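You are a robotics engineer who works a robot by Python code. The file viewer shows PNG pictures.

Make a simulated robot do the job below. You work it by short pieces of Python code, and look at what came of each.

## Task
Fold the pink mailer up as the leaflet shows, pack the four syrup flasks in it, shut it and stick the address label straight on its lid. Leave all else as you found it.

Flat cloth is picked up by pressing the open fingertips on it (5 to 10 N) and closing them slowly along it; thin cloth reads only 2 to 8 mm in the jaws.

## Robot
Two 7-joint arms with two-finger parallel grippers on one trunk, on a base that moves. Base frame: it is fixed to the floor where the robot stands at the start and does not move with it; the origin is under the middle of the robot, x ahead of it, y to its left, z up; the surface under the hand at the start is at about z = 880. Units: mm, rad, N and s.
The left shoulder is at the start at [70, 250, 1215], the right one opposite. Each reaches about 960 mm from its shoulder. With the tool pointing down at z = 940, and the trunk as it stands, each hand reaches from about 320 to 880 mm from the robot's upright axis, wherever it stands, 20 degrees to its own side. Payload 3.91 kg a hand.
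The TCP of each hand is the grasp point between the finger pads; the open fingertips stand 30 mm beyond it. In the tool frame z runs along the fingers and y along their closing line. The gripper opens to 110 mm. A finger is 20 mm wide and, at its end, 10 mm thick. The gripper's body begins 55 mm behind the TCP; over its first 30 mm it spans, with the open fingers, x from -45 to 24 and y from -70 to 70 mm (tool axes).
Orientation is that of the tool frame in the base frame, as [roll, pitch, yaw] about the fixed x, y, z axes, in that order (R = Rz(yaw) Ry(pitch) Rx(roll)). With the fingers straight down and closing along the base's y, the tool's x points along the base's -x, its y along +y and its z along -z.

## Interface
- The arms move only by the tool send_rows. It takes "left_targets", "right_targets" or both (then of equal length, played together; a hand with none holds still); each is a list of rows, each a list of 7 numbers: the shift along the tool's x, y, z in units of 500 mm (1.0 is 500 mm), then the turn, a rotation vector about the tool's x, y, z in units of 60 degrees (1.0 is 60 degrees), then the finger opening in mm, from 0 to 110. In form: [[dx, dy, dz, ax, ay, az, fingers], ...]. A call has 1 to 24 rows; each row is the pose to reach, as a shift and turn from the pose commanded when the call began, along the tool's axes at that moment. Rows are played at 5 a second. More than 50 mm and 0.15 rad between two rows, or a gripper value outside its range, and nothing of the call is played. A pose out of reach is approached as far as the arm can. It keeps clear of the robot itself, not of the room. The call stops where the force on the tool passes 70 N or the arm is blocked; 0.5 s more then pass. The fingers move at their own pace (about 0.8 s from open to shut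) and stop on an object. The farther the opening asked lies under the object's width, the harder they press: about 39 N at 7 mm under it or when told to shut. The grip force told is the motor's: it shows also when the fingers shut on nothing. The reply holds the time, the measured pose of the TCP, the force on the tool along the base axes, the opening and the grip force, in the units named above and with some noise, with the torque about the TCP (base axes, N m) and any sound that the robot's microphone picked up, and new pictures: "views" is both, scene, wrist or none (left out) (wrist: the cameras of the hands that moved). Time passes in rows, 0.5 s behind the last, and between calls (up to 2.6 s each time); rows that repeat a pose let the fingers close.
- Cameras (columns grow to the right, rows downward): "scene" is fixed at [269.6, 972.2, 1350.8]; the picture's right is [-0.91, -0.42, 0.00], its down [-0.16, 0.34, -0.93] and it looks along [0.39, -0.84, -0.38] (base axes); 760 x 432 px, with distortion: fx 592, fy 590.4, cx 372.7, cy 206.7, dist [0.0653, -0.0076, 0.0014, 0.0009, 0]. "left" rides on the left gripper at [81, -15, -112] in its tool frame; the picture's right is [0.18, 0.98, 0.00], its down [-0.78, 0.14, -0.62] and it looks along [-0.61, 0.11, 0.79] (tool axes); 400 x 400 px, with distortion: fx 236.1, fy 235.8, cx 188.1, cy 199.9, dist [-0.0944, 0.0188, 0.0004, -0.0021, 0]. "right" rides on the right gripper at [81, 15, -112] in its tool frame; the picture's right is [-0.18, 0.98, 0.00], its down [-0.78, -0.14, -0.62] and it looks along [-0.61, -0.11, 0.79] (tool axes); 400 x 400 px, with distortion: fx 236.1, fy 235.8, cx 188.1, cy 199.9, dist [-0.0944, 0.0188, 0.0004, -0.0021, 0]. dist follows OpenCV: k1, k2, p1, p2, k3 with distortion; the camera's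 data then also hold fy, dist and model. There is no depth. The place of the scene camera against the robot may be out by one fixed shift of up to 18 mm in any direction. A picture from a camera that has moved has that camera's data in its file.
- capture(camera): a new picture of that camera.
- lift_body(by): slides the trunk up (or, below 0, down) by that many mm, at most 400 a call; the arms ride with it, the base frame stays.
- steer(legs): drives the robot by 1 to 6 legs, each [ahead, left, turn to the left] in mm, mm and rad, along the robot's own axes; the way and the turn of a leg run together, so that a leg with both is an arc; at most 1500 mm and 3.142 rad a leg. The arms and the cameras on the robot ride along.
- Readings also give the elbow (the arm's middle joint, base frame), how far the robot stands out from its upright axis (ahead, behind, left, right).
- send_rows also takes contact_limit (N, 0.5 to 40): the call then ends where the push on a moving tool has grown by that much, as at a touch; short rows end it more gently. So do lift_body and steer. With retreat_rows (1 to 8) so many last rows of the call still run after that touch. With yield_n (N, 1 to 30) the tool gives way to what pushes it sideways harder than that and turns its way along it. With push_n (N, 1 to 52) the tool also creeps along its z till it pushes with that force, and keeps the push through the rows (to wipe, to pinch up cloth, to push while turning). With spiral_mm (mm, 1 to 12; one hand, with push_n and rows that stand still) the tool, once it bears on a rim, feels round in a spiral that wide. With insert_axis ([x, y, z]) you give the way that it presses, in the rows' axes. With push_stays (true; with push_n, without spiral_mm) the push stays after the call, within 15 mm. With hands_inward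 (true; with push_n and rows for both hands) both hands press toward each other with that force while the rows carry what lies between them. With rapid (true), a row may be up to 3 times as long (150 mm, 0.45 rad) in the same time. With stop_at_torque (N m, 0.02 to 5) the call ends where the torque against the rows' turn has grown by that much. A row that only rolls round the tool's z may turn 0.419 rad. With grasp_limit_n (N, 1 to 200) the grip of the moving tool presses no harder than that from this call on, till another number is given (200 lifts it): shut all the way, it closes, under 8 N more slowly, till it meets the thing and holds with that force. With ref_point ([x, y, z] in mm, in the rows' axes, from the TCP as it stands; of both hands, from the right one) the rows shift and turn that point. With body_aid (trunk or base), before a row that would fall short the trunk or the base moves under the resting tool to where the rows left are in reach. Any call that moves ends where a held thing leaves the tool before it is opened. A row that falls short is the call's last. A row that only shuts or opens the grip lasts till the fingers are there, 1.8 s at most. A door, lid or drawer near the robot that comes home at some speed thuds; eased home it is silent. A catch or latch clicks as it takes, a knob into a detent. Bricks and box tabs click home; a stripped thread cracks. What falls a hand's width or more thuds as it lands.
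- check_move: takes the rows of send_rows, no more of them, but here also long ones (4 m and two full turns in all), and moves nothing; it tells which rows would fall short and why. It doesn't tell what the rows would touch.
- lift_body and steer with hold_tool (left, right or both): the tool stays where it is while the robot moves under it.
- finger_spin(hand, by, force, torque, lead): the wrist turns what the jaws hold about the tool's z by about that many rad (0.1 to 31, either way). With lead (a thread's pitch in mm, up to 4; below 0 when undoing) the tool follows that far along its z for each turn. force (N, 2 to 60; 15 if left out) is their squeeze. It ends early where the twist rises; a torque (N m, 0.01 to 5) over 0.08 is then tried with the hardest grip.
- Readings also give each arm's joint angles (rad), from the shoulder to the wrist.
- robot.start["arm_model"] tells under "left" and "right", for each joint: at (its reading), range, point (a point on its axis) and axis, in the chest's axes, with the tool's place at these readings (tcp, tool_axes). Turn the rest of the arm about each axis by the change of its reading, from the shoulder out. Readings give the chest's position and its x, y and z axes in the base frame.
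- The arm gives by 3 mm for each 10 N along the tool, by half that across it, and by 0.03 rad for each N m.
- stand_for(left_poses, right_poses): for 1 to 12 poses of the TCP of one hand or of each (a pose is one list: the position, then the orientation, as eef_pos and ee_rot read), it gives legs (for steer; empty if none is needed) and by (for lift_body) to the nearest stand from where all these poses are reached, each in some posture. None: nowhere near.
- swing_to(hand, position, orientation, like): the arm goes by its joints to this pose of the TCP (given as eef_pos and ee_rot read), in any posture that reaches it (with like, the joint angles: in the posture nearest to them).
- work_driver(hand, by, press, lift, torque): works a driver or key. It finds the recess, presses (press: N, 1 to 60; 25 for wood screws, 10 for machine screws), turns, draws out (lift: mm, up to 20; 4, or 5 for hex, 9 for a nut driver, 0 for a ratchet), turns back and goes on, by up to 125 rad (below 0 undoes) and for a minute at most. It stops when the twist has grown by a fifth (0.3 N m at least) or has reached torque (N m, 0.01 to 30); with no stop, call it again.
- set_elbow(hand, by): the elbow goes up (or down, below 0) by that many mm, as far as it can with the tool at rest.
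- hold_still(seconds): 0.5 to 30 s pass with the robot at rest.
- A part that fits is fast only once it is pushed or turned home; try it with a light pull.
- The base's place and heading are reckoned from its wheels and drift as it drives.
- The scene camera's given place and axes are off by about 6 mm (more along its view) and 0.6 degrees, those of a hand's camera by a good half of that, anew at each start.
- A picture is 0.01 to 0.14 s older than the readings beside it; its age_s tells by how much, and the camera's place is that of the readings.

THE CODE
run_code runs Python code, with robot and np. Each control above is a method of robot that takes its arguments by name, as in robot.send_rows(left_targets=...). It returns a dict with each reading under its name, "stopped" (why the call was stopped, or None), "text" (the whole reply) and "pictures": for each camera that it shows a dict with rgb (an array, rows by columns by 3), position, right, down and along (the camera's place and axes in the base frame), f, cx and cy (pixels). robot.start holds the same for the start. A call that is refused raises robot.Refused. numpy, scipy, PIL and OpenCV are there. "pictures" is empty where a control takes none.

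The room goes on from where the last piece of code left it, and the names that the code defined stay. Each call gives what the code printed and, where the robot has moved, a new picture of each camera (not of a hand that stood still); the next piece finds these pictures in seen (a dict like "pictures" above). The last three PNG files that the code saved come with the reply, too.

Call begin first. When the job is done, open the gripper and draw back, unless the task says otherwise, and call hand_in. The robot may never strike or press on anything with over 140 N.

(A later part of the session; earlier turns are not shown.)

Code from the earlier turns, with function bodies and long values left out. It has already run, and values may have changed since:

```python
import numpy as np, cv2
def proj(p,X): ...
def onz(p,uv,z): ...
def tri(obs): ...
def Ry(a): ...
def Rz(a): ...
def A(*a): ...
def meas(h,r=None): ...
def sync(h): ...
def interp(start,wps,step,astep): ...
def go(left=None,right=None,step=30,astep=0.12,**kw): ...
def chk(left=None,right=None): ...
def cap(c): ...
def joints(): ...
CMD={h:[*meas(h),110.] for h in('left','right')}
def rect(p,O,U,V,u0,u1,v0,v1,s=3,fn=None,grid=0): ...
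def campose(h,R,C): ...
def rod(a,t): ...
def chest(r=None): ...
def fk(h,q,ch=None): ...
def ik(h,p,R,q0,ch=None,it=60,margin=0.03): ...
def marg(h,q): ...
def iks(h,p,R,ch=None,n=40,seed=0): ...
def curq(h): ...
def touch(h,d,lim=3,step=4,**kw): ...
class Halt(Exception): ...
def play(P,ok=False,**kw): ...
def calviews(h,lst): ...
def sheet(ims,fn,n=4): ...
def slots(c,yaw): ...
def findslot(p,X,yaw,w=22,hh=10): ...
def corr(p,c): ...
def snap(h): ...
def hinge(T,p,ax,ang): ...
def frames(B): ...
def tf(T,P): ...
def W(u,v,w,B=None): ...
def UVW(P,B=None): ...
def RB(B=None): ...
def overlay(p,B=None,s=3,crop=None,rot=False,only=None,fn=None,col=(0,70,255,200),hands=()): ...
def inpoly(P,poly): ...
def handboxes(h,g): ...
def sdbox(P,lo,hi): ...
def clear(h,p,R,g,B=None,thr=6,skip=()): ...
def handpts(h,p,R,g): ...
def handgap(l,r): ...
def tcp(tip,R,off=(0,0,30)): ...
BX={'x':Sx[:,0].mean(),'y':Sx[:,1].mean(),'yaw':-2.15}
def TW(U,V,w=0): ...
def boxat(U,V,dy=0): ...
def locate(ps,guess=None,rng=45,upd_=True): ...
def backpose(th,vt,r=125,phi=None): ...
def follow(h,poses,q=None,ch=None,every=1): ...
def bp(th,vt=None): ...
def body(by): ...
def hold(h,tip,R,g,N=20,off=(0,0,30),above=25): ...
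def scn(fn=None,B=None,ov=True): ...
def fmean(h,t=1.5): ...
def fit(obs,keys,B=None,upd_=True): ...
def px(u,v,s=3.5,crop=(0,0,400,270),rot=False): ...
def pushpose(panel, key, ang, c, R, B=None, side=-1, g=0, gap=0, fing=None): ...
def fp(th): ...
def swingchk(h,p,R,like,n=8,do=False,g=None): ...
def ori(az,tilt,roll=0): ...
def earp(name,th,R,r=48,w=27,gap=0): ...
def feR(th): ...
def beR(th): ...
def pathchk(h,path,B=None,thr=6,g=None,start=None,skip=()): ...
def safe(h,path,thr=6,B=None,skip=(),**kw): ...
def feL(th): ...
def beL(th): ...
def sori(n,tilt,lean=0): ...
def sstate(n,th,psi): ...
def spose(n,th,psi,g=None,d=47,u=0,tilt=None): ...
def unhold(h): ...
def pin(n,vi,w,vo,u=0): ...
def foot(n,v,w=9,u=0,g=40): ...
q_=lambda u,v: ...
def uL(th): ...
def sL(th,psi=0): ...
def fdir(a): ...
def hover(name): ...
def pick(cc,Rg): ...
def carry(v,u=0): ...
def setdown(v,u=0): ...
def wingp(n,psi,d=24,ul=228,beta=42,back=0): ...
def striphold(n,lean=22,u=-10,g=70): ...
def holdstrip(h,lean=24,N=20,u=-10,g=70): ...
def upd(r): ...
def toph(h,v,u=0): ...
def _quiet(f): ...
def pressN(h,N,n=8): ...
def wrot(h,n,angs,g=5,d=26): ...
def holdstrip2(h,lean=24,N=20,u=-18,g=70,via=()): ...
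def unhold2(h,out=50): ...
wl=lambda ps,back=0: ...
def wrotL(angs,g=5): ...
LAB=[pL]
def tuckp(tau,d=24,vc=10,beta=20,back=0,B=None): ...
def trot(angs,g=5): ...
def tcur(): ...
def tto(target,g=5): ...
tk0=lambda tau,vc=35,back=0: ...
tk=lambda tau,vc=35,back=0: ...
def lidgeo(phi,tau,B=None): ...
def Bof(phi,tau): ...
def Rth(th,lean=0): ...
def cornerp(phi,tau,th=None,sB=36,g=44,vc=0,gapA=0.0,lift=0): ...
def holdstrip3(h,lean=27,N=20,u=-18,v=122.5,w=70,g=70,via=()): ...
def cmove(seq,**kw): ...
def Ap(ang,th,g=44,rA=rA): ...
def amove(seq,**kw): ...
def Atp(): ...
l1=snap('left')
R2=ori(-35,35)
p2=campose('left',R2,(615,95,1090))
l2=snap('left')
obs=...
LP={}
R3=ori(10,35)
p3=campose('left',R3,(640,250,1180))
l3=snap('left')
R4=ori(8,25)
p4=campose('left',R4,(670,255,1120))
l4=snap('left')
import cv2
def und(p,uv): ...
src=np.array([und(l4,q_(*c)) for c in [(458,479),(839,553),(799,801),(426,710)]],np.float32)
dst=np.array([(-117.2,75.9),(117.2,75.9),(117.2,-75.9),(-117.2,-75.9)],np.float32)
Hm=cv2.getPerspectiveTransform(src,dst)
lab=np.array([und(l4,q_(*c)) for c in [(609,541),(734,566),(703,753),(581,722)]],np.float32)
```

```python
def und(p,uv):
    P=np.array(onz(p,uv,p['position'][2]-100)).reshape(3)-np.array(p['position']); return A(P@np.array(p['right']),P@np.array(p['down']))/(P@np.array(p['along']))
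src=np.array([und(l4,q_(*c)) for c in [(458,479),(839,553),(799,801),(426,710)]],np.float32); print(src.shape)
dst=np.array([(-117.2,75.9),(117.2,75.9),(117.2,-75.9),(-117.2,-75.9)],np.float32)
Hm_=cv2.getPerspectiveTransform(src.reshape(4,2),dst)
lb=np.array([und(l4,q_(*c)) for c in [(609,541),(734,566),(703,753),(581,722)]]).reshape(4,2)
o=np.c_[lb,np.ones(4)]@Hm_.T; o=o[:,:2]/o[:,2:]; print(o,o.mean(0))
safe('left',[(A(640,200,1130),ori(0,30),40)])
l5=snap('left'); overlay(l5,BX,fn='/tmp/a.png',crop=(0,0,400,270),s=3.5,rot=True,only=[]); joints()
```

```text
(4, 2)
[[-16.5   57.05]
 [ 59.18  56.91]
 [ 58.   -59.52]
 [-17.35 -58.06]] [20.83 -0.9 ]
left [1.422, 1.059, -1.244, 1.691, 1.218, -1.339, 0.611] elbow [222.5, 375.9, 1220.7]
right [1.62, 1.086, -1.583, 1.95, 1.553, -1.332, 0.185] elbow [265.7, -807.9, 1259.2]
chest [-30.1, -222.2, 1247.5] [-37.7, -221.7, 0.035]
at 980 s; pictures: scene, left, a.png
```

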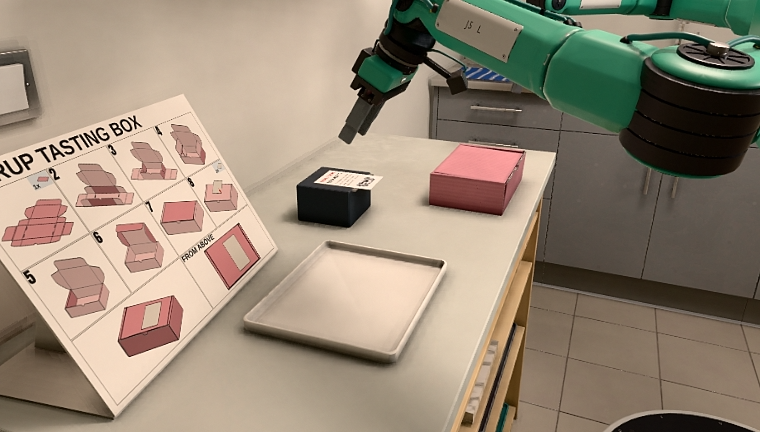

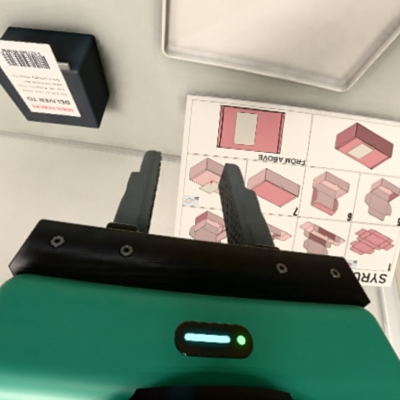

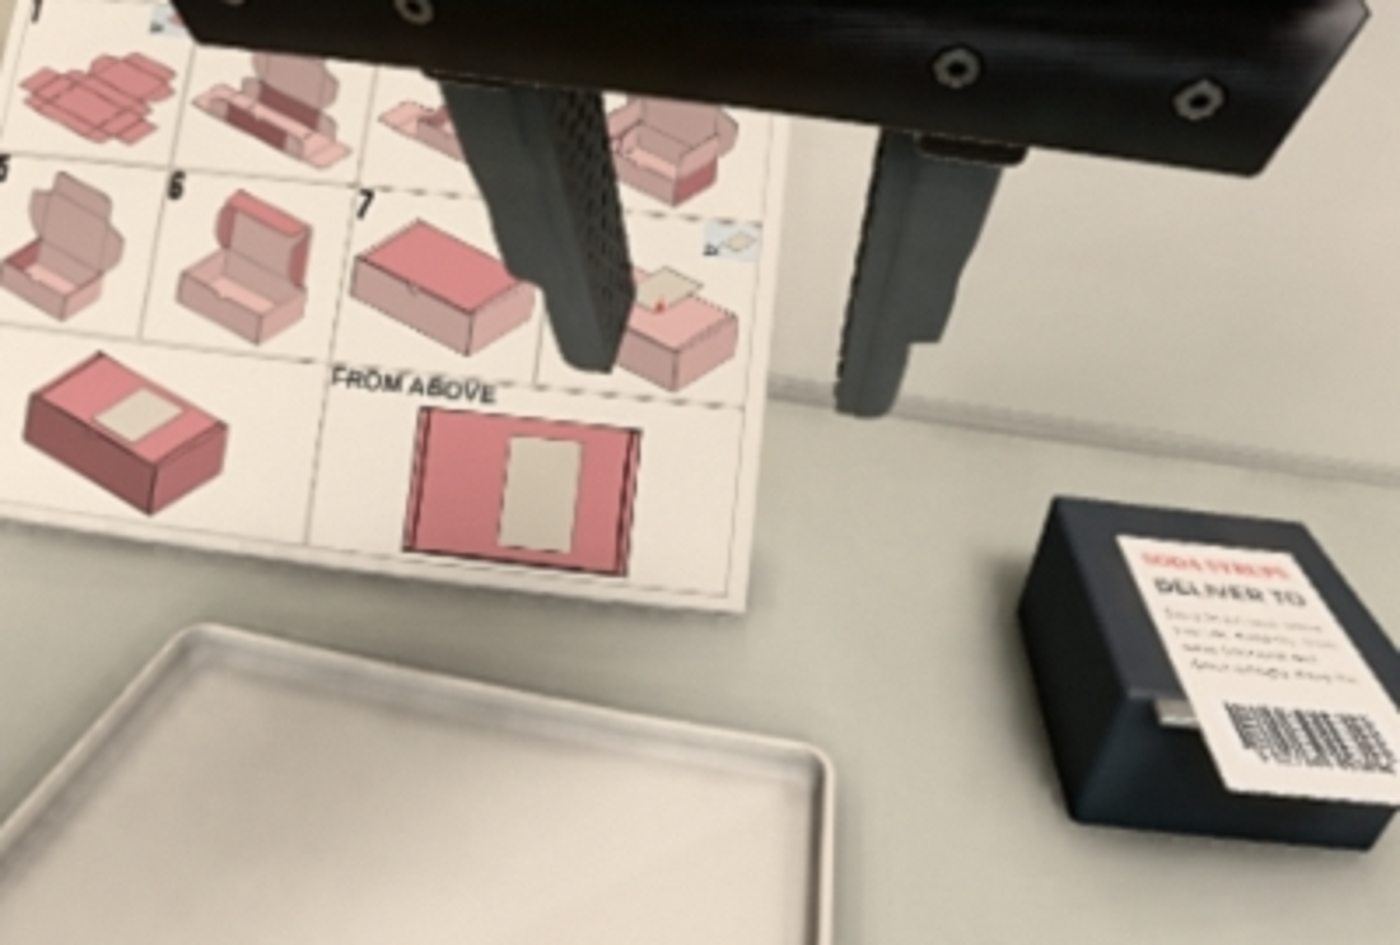

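```python
def Rh(yaw,pitch=0,roll=0):
    return Rz(yaw)@Ry(pitch)@np.array([[0,0,1.],[1,0,0],[0,1,0]])@Rz(roll)
print(Rh(BX['yaw']).round(2),Rth(90).round(2))
NC=(LP['NL']+LP['NR'])/2; FC=(LP['FL']+LP['FR'])/2; yl=np.degrees(np.arctan2(*(FC-NC)[[1,0]])); print(NC,FC,yl)
Rl=Rh(yl,0); pre=tcp(NC-Rl[:,2]*30,Rl)
path=[(A(620,80,1100),Rh(yl-20,45),30),(pre+A(0,0,70),Rl,30),(pre,Rl,30)]
print(pathchk('left',path))
def follow2(h,seq,q=None,every=2):
    q=curq(h) if q is None else q
    for i,(p,R) in enumerate(seq):
        q,e=ik(h,np.array(p,float),R,q)
        if i%every==0 or i==len(seq)-1: pts=fk(h,q)[2]; print(i,'OK ' if e<2e-3 else 'BAD',q,'m %.2f'%marg(h,q),'elb',pts[3].round(),'wr',pts[5].round())
    return q
q=follow2('left',[(a,b) for a,b,c in interp(CMD['left'],path,25,0.2)])
Rp=Rh(BX['yaw'],8); Pp=tcp(W(-44,-20,84),Rp)
q=follow2('left',[(a,b) for a,b,c in interp((pre,Rl,0),[(pre+A(0,0,60),Rl,0),(Pp+A(0,0,50),Rp,0),(Pp,Rp,0),(Pp-Rp[:,2]*50,Rp,0)],30,0.2)],q=q)
print(chk(left=path))
```

```text
[[-0.03  0.    1.  ]
 [ 1.    0.    0.03]
 [ 0.    1.    0.  ]] [[-0.03  0.    1.  ]
 [ 1.    0.    0.03]
 [ 0.    1.   -0.  ]]
[701.07   4.22 956.18] [812.04  14.66 960.41] 5.37843430289257
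True
0 OK  [ 1.42  1.06 -1.26  1.73  1.18 -1.31  0.48] m 0.70 elb [ 226.  377. 1221.] wr [ 535.  183. 1288.]
2 OK  [ 1.42  1.06 -1.3   1.8   1.11 -1.24  0.22] m 0.71 elb [ 224.  378. 1221.] wr [ 520.  161. 1274.]
4 OK  [ 1.42  1.07 -1.34  1.86  1.05 -1.16 -0.06] m 0.65 elb [ 223.  378. 1220.] wr [ 507.  144. 1261.]
6 OK  [ 1.43  1.06 -1.38  1.9   1.02 -1.08 -0.35] m 0.61 elb [ 223.  378. 1221.] wr [ 497.  131. 1249.]
8 OK  [ 1.44  1.06 -1.43  1.93  1.02 -1.   -0.67] m 0.59 elb [ 226.  377. 1222.] wr [ 491.  119. 1238.]
10 OK  [ 1.37  1.03 -1.46  1.99  0.69 -0.92 -0.58] m 0.52 elb [ 232.  372. 1205.] wr [ 473.   90. 1197.]
12 OK  [ 1.15  0.93 -1.42  2.02  0.02 -1.02 -0.15] m 0.50 elb [ 250.  347. 1145.] wr [ 452.   37. 1114.]
14 OK  [ 0.96  0.75 -1.41  1.9  -0.54 -1.19  0.12] m 0.61 elb [ 269.  299. 1076.] wr [ 452.  -19. 1026.]
16 OK  [ 0.9   0.73 -1.44  1.82 -0.64 -1.17  0.2 ] m 0.69 elb [ 264.  291. 1057.] wr [452. -19. 979.]
17 OK  [ 0.88  0.71 -1.45  1.78 -0.68 -1.16  0.24] m 0.74 elb [ 262.  286. 1047.] wr [452. -19. 956.]
0 OK  [ 0.91  0.73 -1.43  1.83 -0.63 -1.17  0.18] m 0.68 elb [ 264.  292. 1059.] wr [452. -19. 986.]
2 OK  [ 0.94  0.71 -1.42  1.92 -0.55 -1.25  0.09] m 0.59 elb [ 274.  287. 1064.] wr [ 437.  -43. 1019.]
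4 OK  [ 0.92  0.63 -1.44  1.98 -0.54 -1.36  0.02] m 0.53 elb [ 288.  259. 1047.] wr [ 407.  -91. 1025.]
6 OK  [ 0.91  0.52 -1.46  2.02 -0.54 -1.48 -0.04] m 0.50 elb [ 302.  223. 1030.] wr [ 376. -140. 1030.]
8 OK  [ 0.89  0.4  -1.48  2.03 -0.55 -1.59 -0.1 ] m 0.42 elb [ 314.  180. 1012.] wr [ 346. -188. 1036.]
10 OK  [ 0.87  0.28 -1.51  2.02 -0.56 -1.68 -0.14] m 0.32 elb [323. 132. 997.] wr [ 317. -236. 1042.]
12 OK  [ 0.83  0.22 -1.55  1.97 -0.6  -1.7  -0.12] m 0.31 elb [317. 108. 982.] wr [ 302. -260. 1020.]
14 OK  [ 0.79  0.22 -1.6   1.98 -0.66 -1.73 -0.1 ] m 0.28 elb [305. 107. 969.] wr [ 277. -261.  998.]
15 OK  [ 0.77  0.21 -1.62  2.02 -0.69 -1.78 -0.12] m 0.22 elb [300. 104. 963.] wr [ 252. -262. 1002.]
every row is in reach
{'stopped': None, 'text': 'every row is in reach', 'every row is in reach': '', 'pictures': {}}
at 980 s; pictures: scene
```

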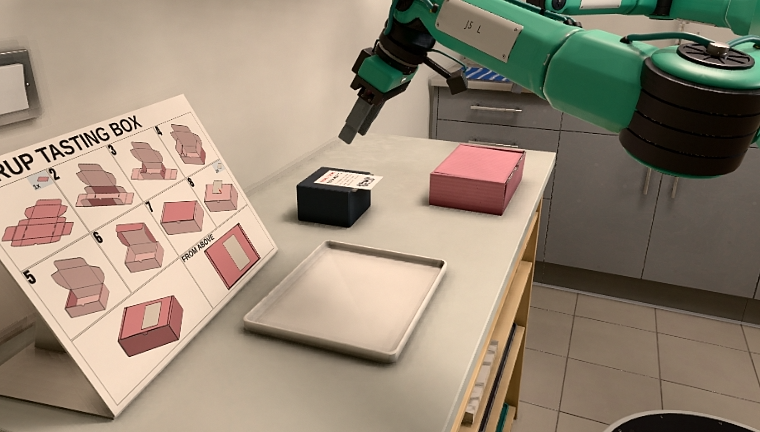

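```python
safe('left',[(A(620,80,1100),Rh(yl-20,45),30),(pre+A(0,0,90),Rl,30),(pre+A(0,0,45),Rl,30)])
m1=snap('left'); joints()
safe('left',[(pre+A(0,0,12),Rl,30)]); r=go(left=[(pre+A(0,0,1),Rl,30)],quiet=True,step=6); print(meas('left')[0],pre,r['left_ft_force'])
m2=snap('left'); joints()
from PIL import Image, ImageDraw
def marks(p,pts,fn,crop=(0,0,400,270),s=3.5,closed=True):
    im=Image.fromarray(np.array(p['rgb'],np.uint8)).crop(crop); im=im.resize((int(im.width*s),int(im.height*s)),Image.BICUBIC); d=ImageDraw.Draw(im)
    for poly in pts:
        poly=np.array(poly,float); L=[]
        for i in range(len(poly) if closed else len(poly)-1):
            a,b=poly[i],poly[(i+1)%len(poly)]; L+= [a+(b-a)*t for t in np.linspace(0,1,8)]
        uv=(proj(p,np.array(L))+0.5-A(crop[0],crop[1]))*s; d.line([tuple(x) for x in uv],fill=(0,70,255),width=1)
    im=im.rotate(180); im.save(fn)
LQ=[LP[k] for k in ('NL','NR','FR','FL')]
marks(m1,[LQ],'/tmp/a.png'); marks(m2,[LQ],'/tmp/b.png')
```

```text
left [0.934, 0.754, -1.429, 1.88, -0.592, -1.187, 0.159] elbow [261.0, 297.7, 1065.8]
right [1.623, 1.086, -1.581, 1.95, 1.557, -1.335, 0.185] elbow [263.4, -805.7, 1257.2]
chest [-29.9, -224.3, 1245.4] [-37.7, -221.7, 0.035]
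[640.2  -3.6 957.9] [641.34  -1.41 956.18] [0.8, -0.5, 0.1]
left [0.887, 0.716, -1.456, 1.796, -0.668, -1.182, 0.229] elbow [260.9, 286.9, 1049.1]
right [1.621, 1.086, -1.581, 1.95, 1.555, -1.335, 0.185] elbow [263.4, -805.7, 1257.2]
chest [-29.6, -223.0, 1245.3] [-37.7, -221.7, 0.035]
at 990 s; pictures: scene, left, a.png, b.png
```

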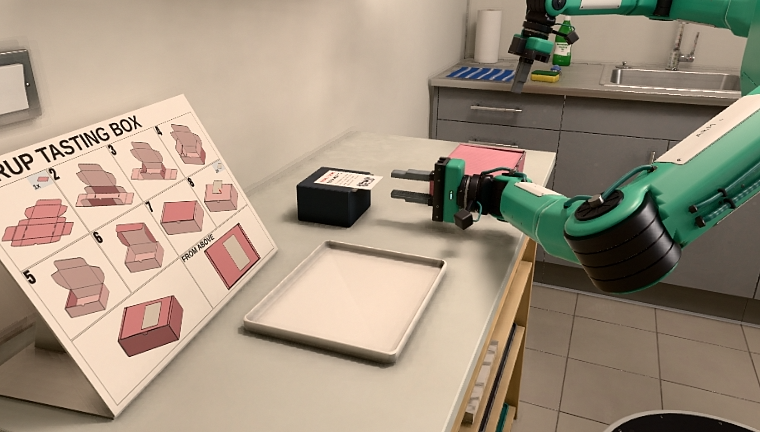

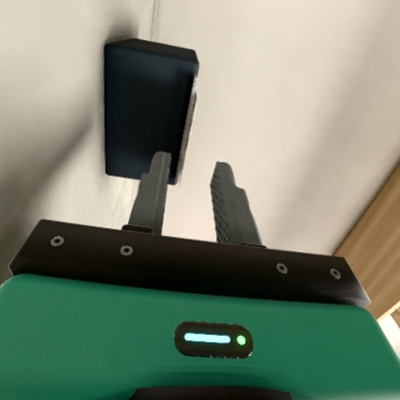

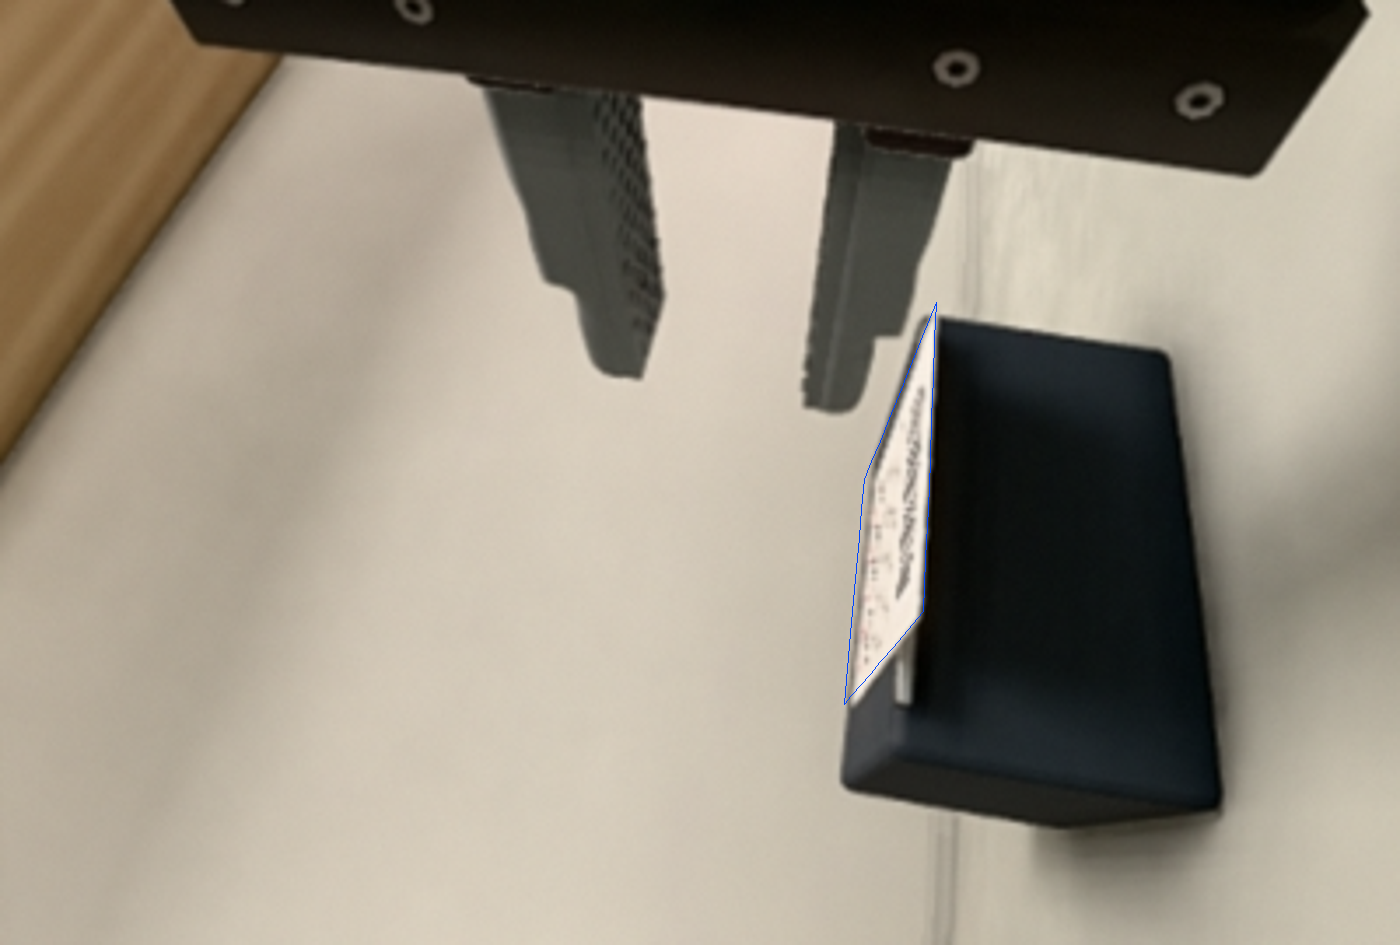

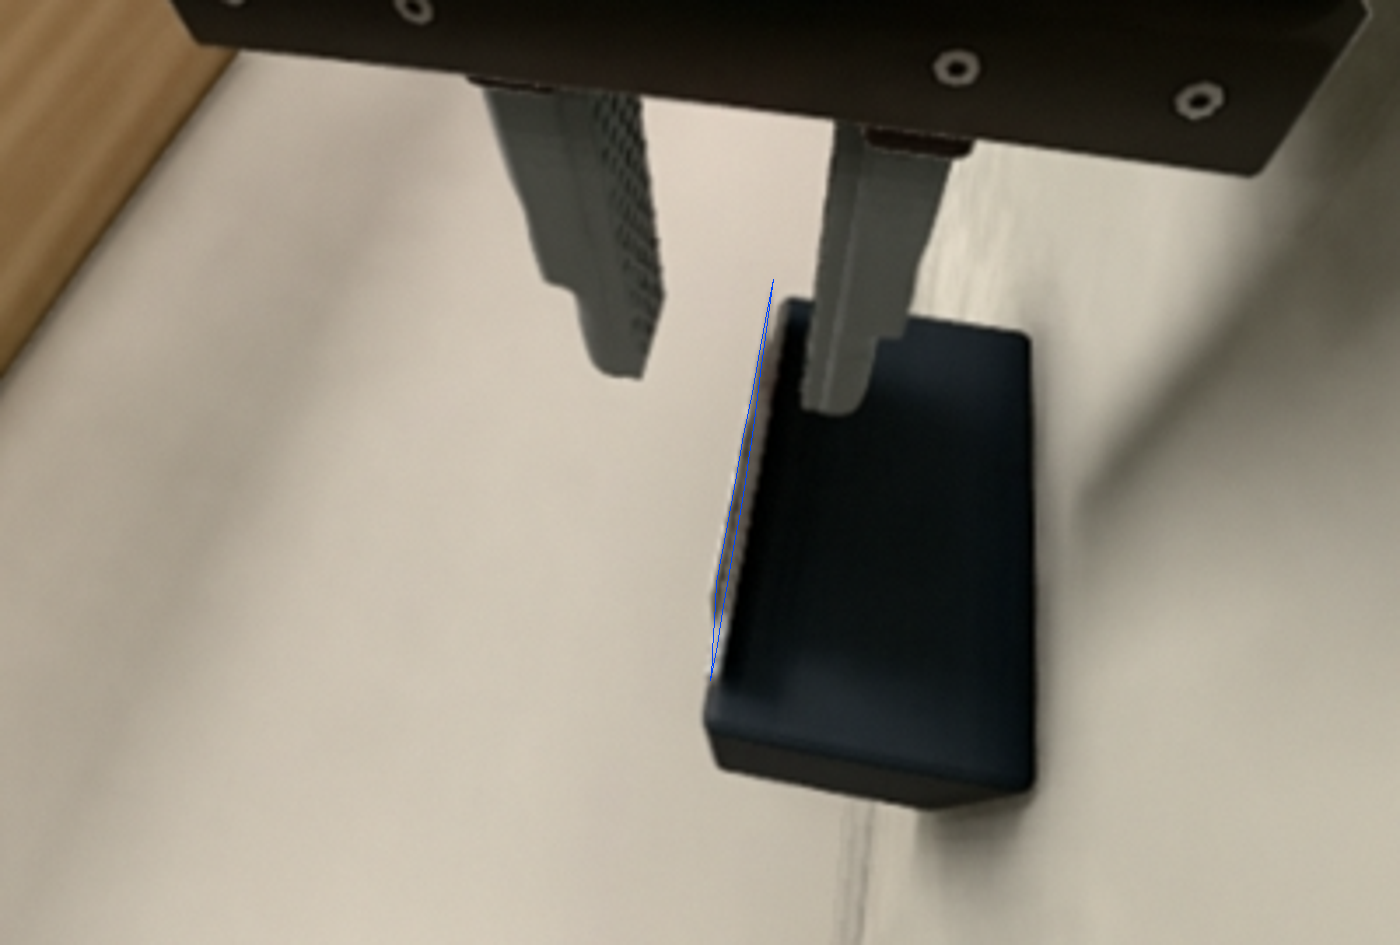

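```python
NCg=A(NC[0],NC[1],956.6); Pg=tcp(NCg+Rl[:,2]*14,Rl)
sync('left'); r=go(left=[(Pg-Rl[:,2]*10,Rl,20)],quiet=True,step=10); sync('left')
r=go(left=[(Pg,Rl,14),(Pg,Rl,14)],quiet=True,step=4); print(meas('left')[0]-Pg,r['left_ft_force'],r['left_ee_rot'])
m3=snap('left'); LQ=[A(*LP[k][:2],956.6) for k in ('NL','NR','FR','FL')]; marks(m3,[LQ],'/tmp/a.png')
p=cap('scene'); overlay(p,BX,s=6,crop=(280,130,480,250),fn='/tmp/b.png',only=[])
```

```text
[-1.44  2.58  1.  ] [-0.1, -0.7, 0.3] [1.575, -0.001, 1.662]
at 992 s; pictures: scene, left, a.png, b.png
```

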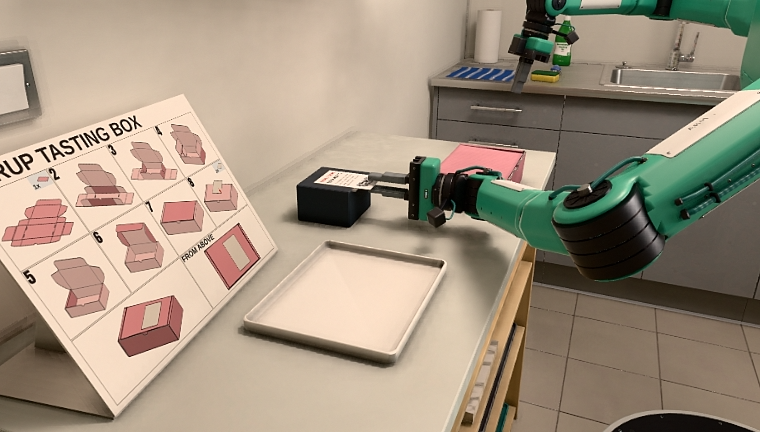

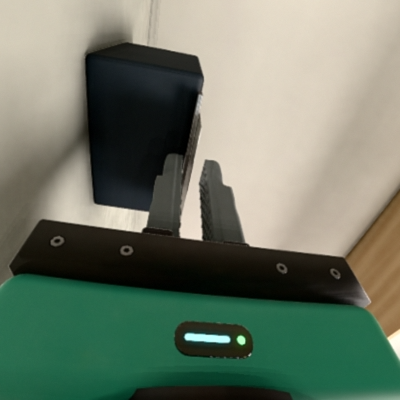

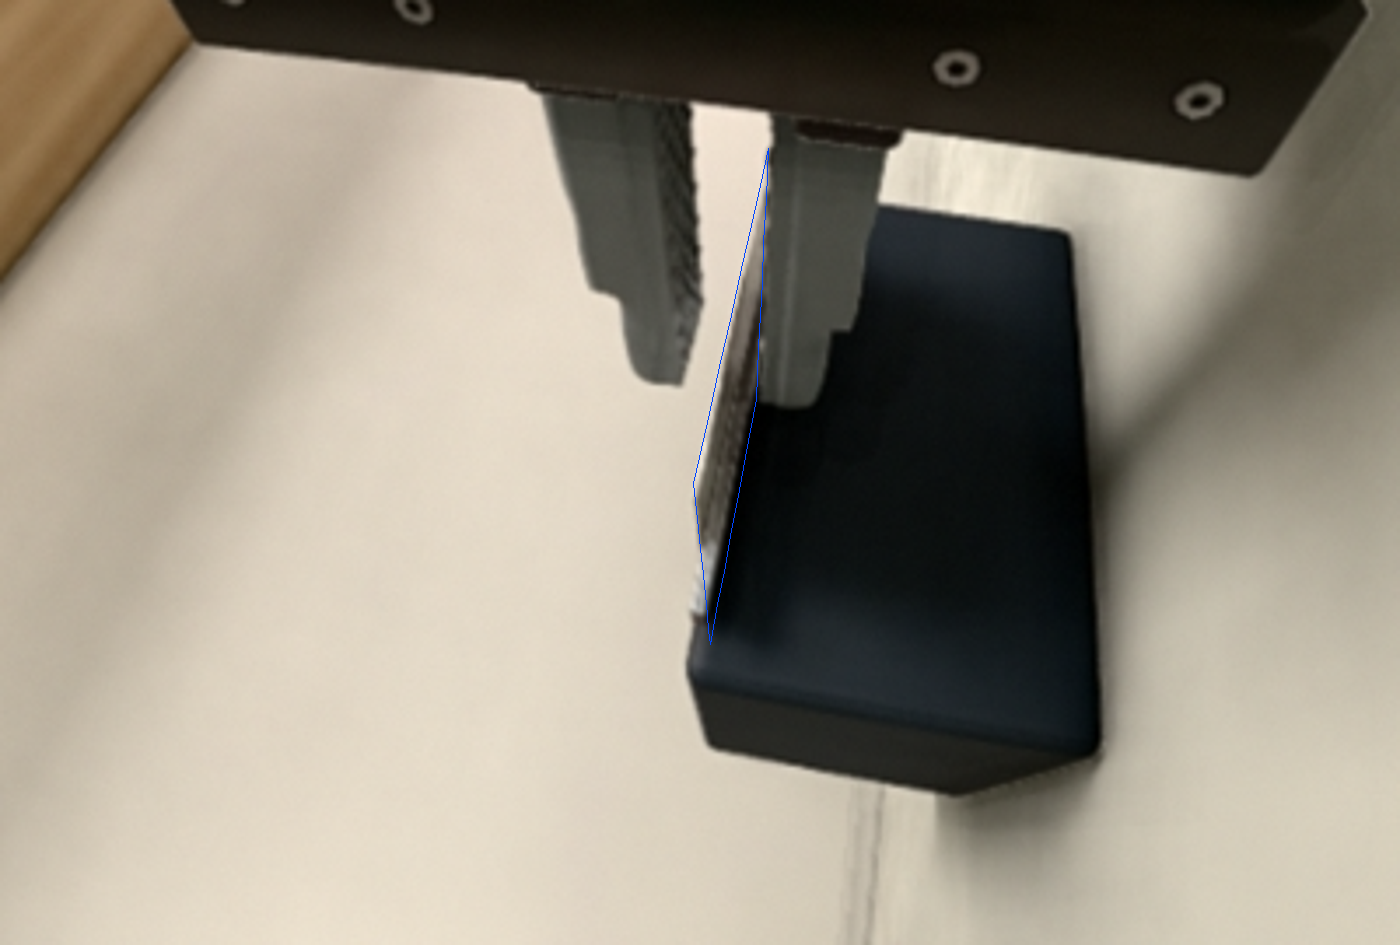

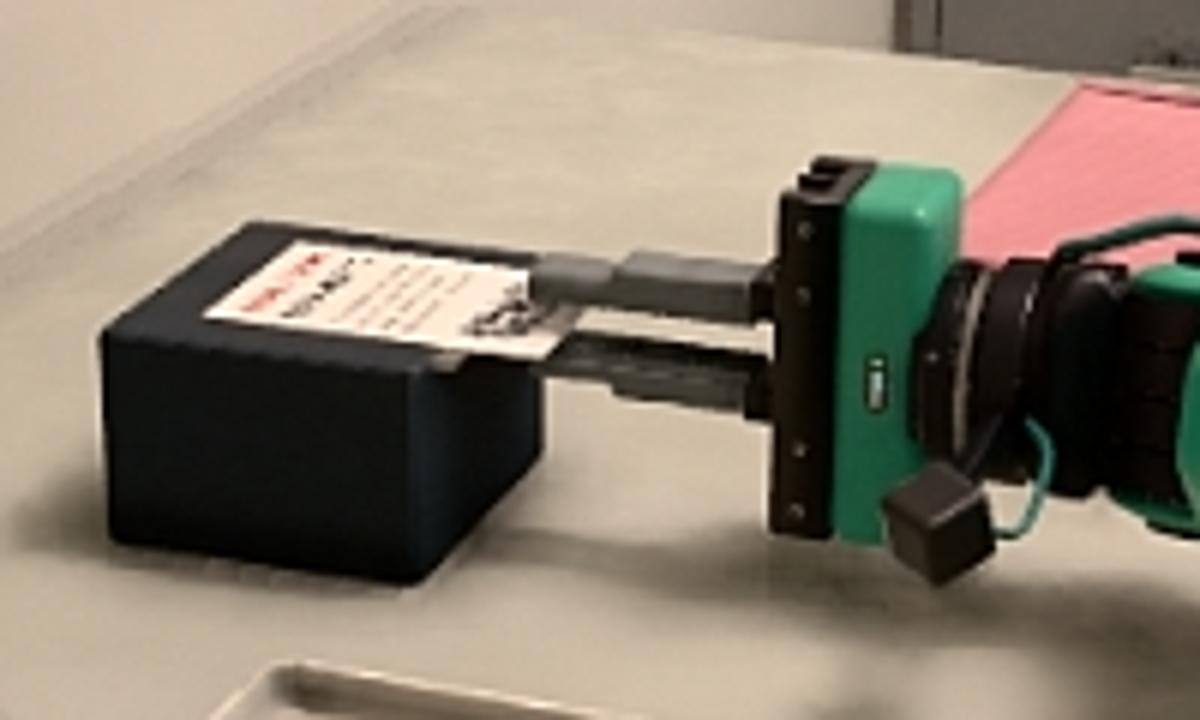

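```python
r=go(left=[(None,None,0)]*6,quiet=True,ok=True,grasp_limit_n=30); print(r['stopped'],r['left_grip_width'],r['left_finger_force'],r['left_mean force'])
G0=meas('left'); m4=snap('left'); marks(m4,[LQ],'/tmp/a.png')
r=go(left=[(CMD['left'][0]+A(0,0,6),None,0)]*3,quiet=True,ok=True,step=2); print(r['stopped'],r['left_grip_width'],r['left_finger_force'],r['left_mean force'],r['left_moment'],meas('left')[0]-G0[0])
m5=snap('left'); marks(m5,[LQ],'/tmp/c.png')
p=cap('scene'); overlay(p,BX,s=6,crop=(280,130,480,250),fn='/tmp/b.png',only=[])
```

```text
None 0.0 6.5 [-0.1, -0.04, 0.01]
None 0.0 7.0 [-0.22, -0.38, 0.27] [0.01, 0.04, 0.0] [1.7 0.3 4.1]
at 996 s; pictures: scene, left, a.png, c.png, b.png
```

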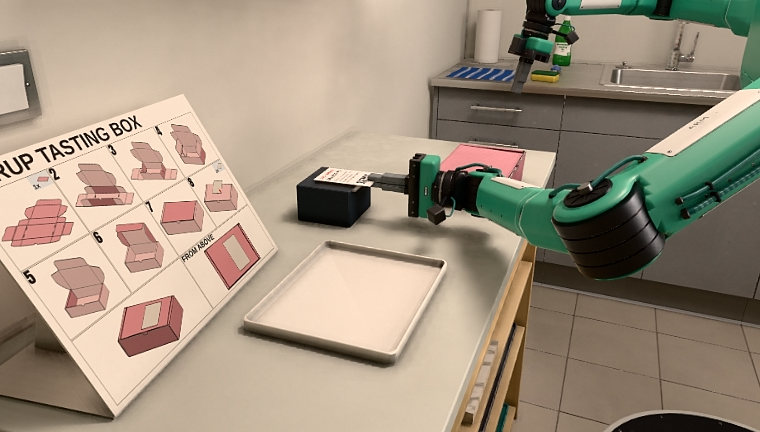

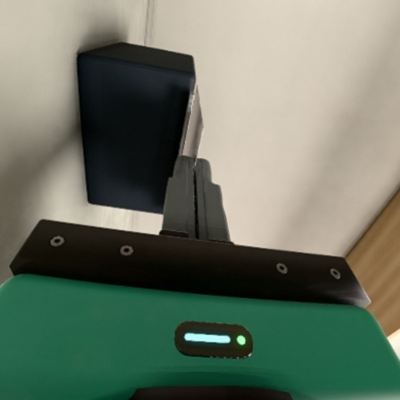

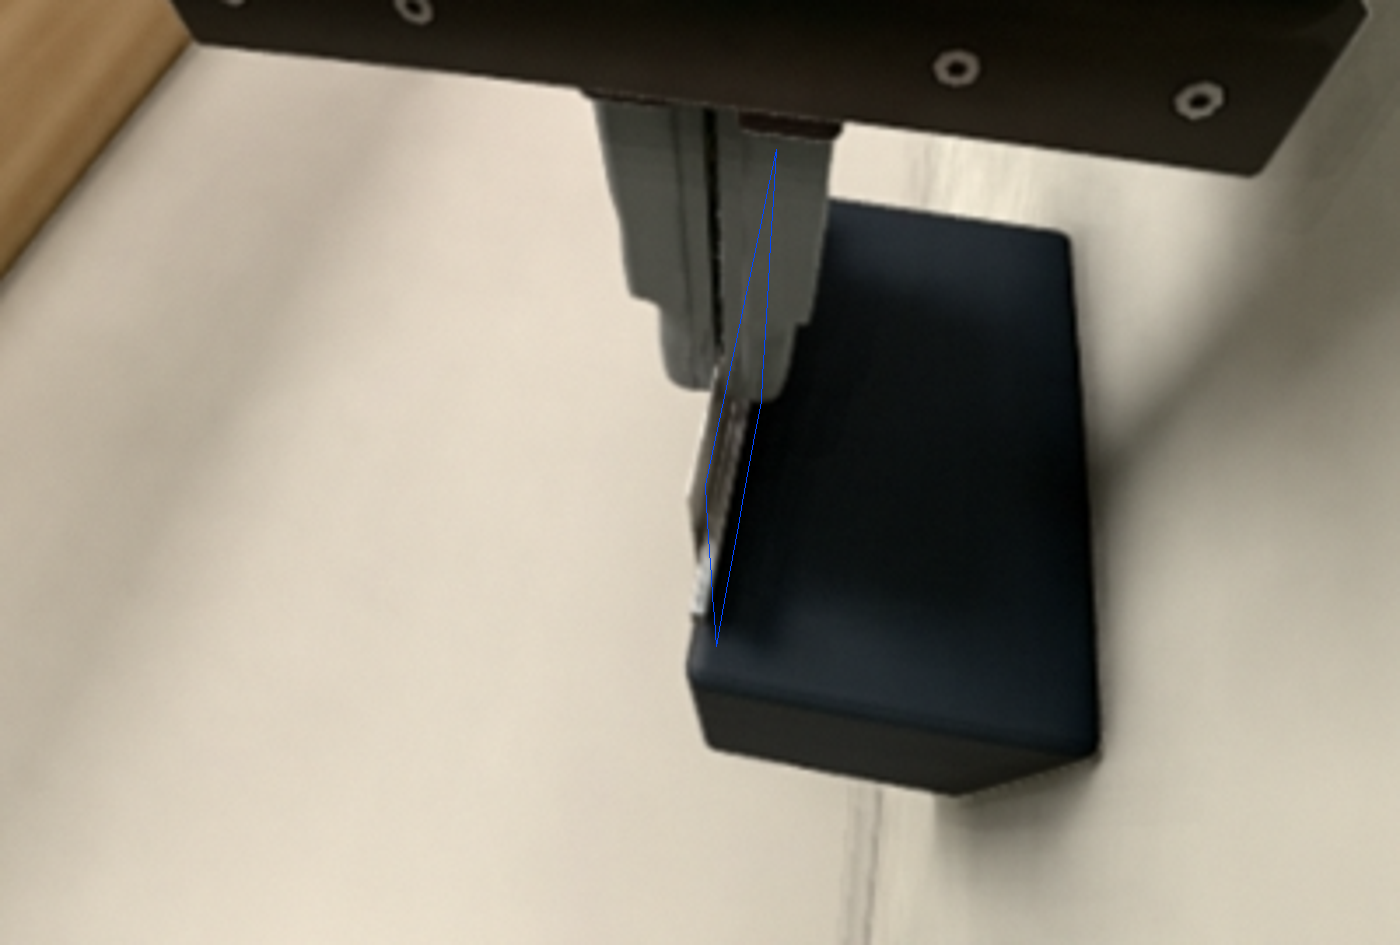

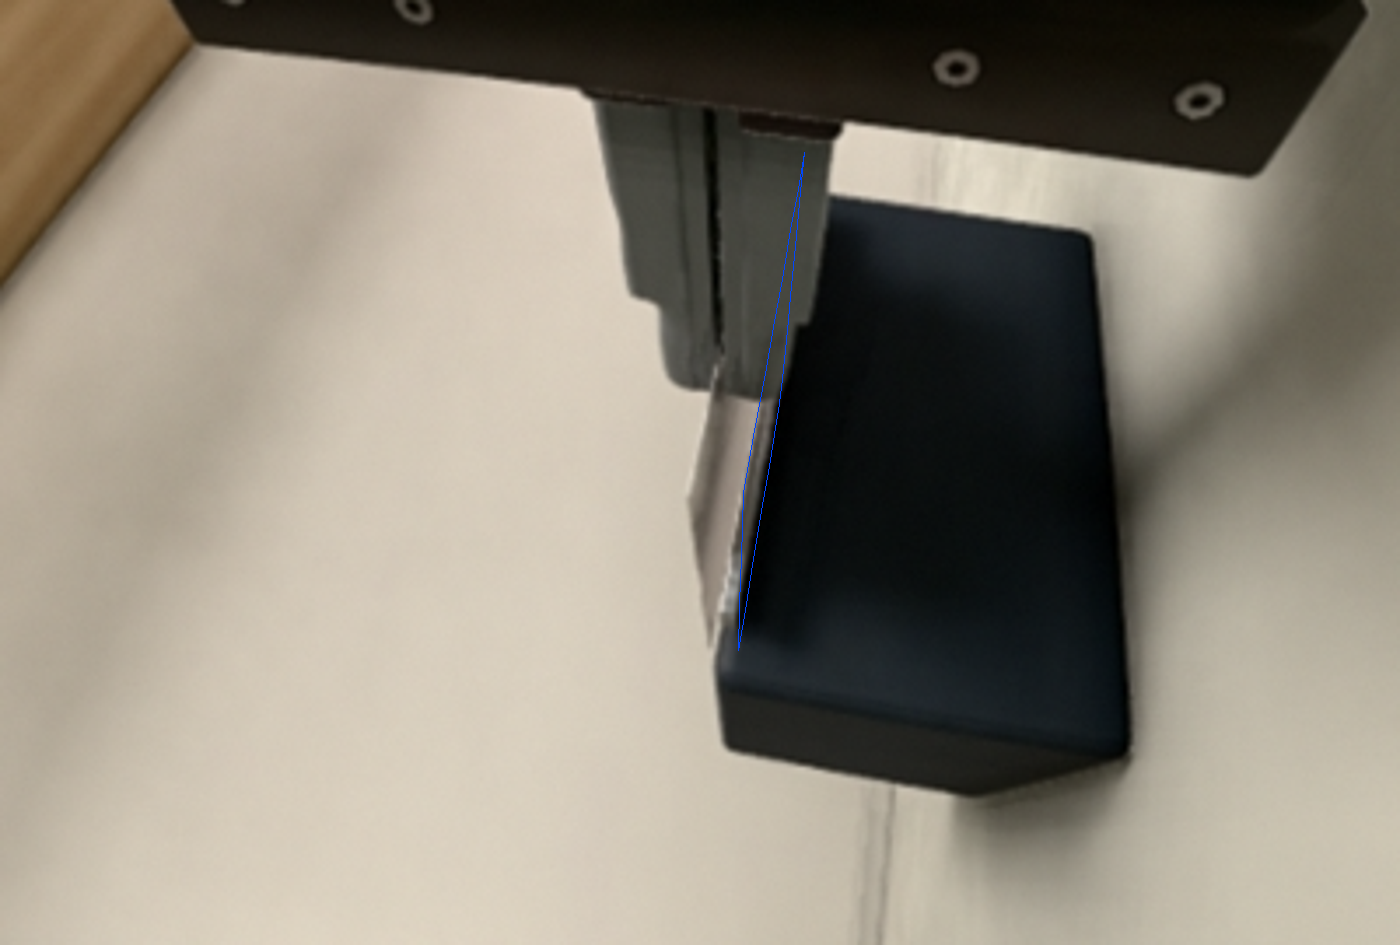

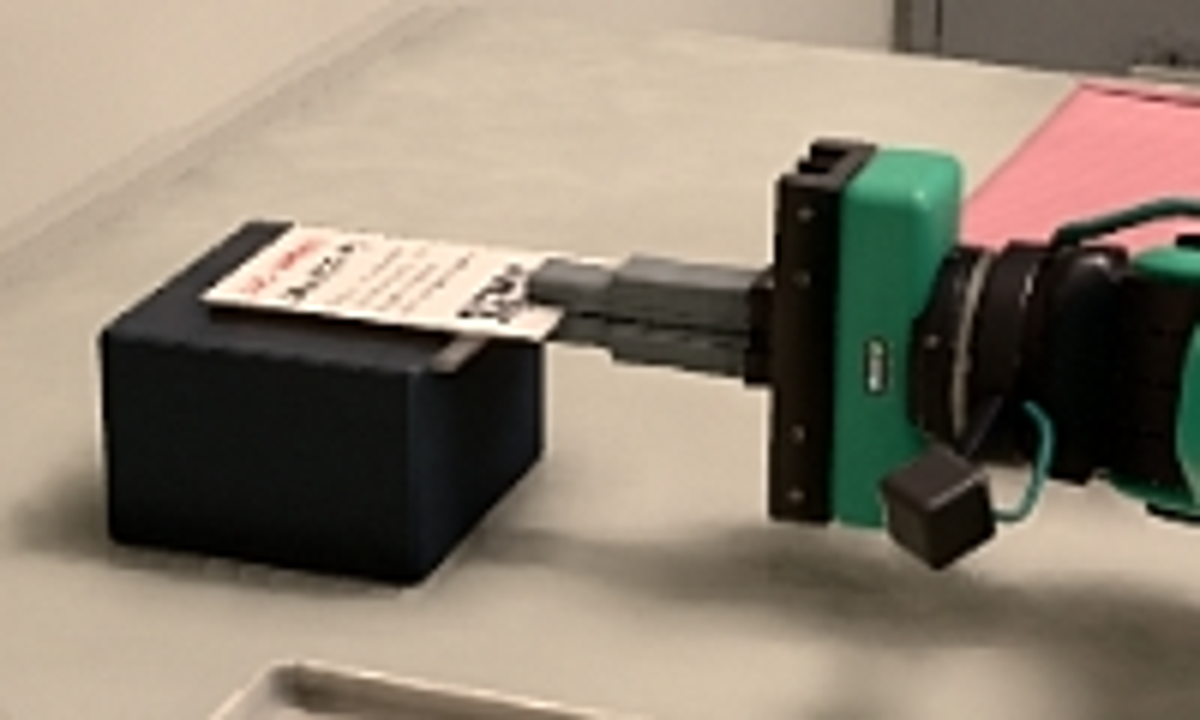

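```python
LT=np.array([G0[1].T@(c-G0[0]) for c in LQ]); print('label in tool',LT.round(1))
def labpose(u,v,w,pitch,dyaw=0,LTl=None):
    # pose so that the label's far-edge middle is at (u,v,w)
    LTl=LT if LTl is None else LTl
    fc=(LTl[2]+LTl[3])/2; nc=(LTl[0]+LTl[1])/2; d=fc-nc; rho=np.degrees(np.arctan2(d[0],d[2]))
    R=Rh(BX['yaw']+dyaw,pitch)@Ry(-rho)
    return W(u,v,w)-R@A(fc[0],0,fc[2]),R
Ph,Rh_=labpose(57,-20.3,115,8)
print(UVW(Ph))
path=[(CMD['left'][0]+A(0,0,40),Rl,0),(CMD['left'][0]+A(-30,-10,75),Rl,0),(Ph+A(20,60,15),Rh_,0),(Ph,Rh_,0)]
print(chk(left=path)['text']); print(pathchk('left',path))
r=go(left=path,step=18,quiet=True,ok=True); print(r['stopped'],r['left_grip_width'],r['left_finger_force']); sync('left'); joints()
```

```text
label in tool [[ 35.8  -1.   17.6]
 [-41.2  -1.   17.4]
 [-40.1  -0.3 128.3]
 [ 35.3  -0.3 129.6]]
[-70.71 -17.56 132.95]
every row is in reach
every row is in reach
True
None 0.0 6.6
left [0.887, 0.222, -1.552, 2.007, -0.557, -1.735, -0.126] elbow [328.7, 111.2, 997.5]
right [1.621, 1.084, -1.581, 1.95, 1.555, -1.333, 0.185] elbow [263.3, -803.2, 1254.6]
chest [-30.3, -223.8, 1245.9] [-37.7, -221.7, 0.035]
at 1001 s; pictures: scene, left
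```

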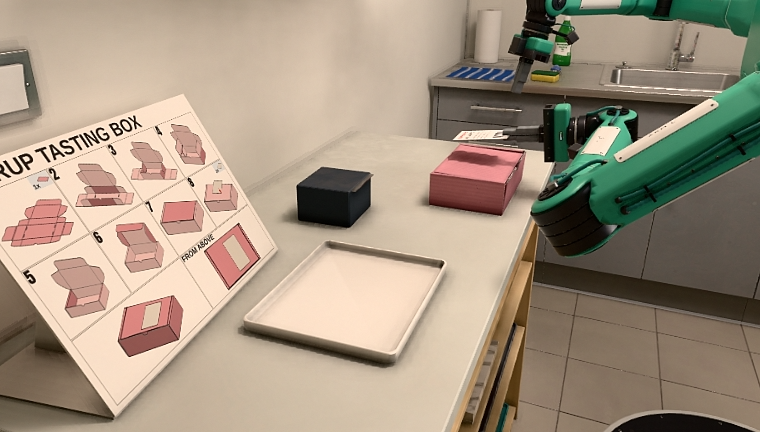

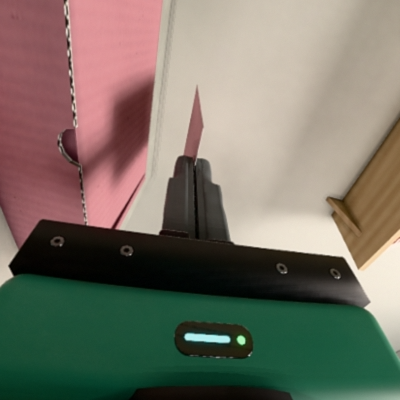

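```python
Rv=ori(0,-3); pv=campose('right',Rv,W(-90,-25,305)); print(UVW(pv))
path=[(W(0,-160,230),ori(15,5),105),(pv,Rv,105)]
safe('right',path)
robot.hold_still(seconds=0.5)
v1=snap('right'); HL=meas('left')
def labw(H=None,LTl=None):
    H=H or meas('left'); return [H[0]+H[1]@c for c in (LT if LTl is None else LTl)]
LIDQ=[W(-73,104.5,68.7),W(-73,-104.5,68.7),W(76,-104.5,70.2),W(76,104.5,70.2)]
OUTQ=[W(-74.7,117.2,71),W(-74.7,-117.2,71),W(74.7,-117.2,71),W(74.7,117.2,71)]
marks(v1,[labw(),LIDQ,OUTQ],'/tmp/a.png')
```

```text
[-14.97 -40.   188.91]
at 1004 s; pictures: scene, right, a.png
```

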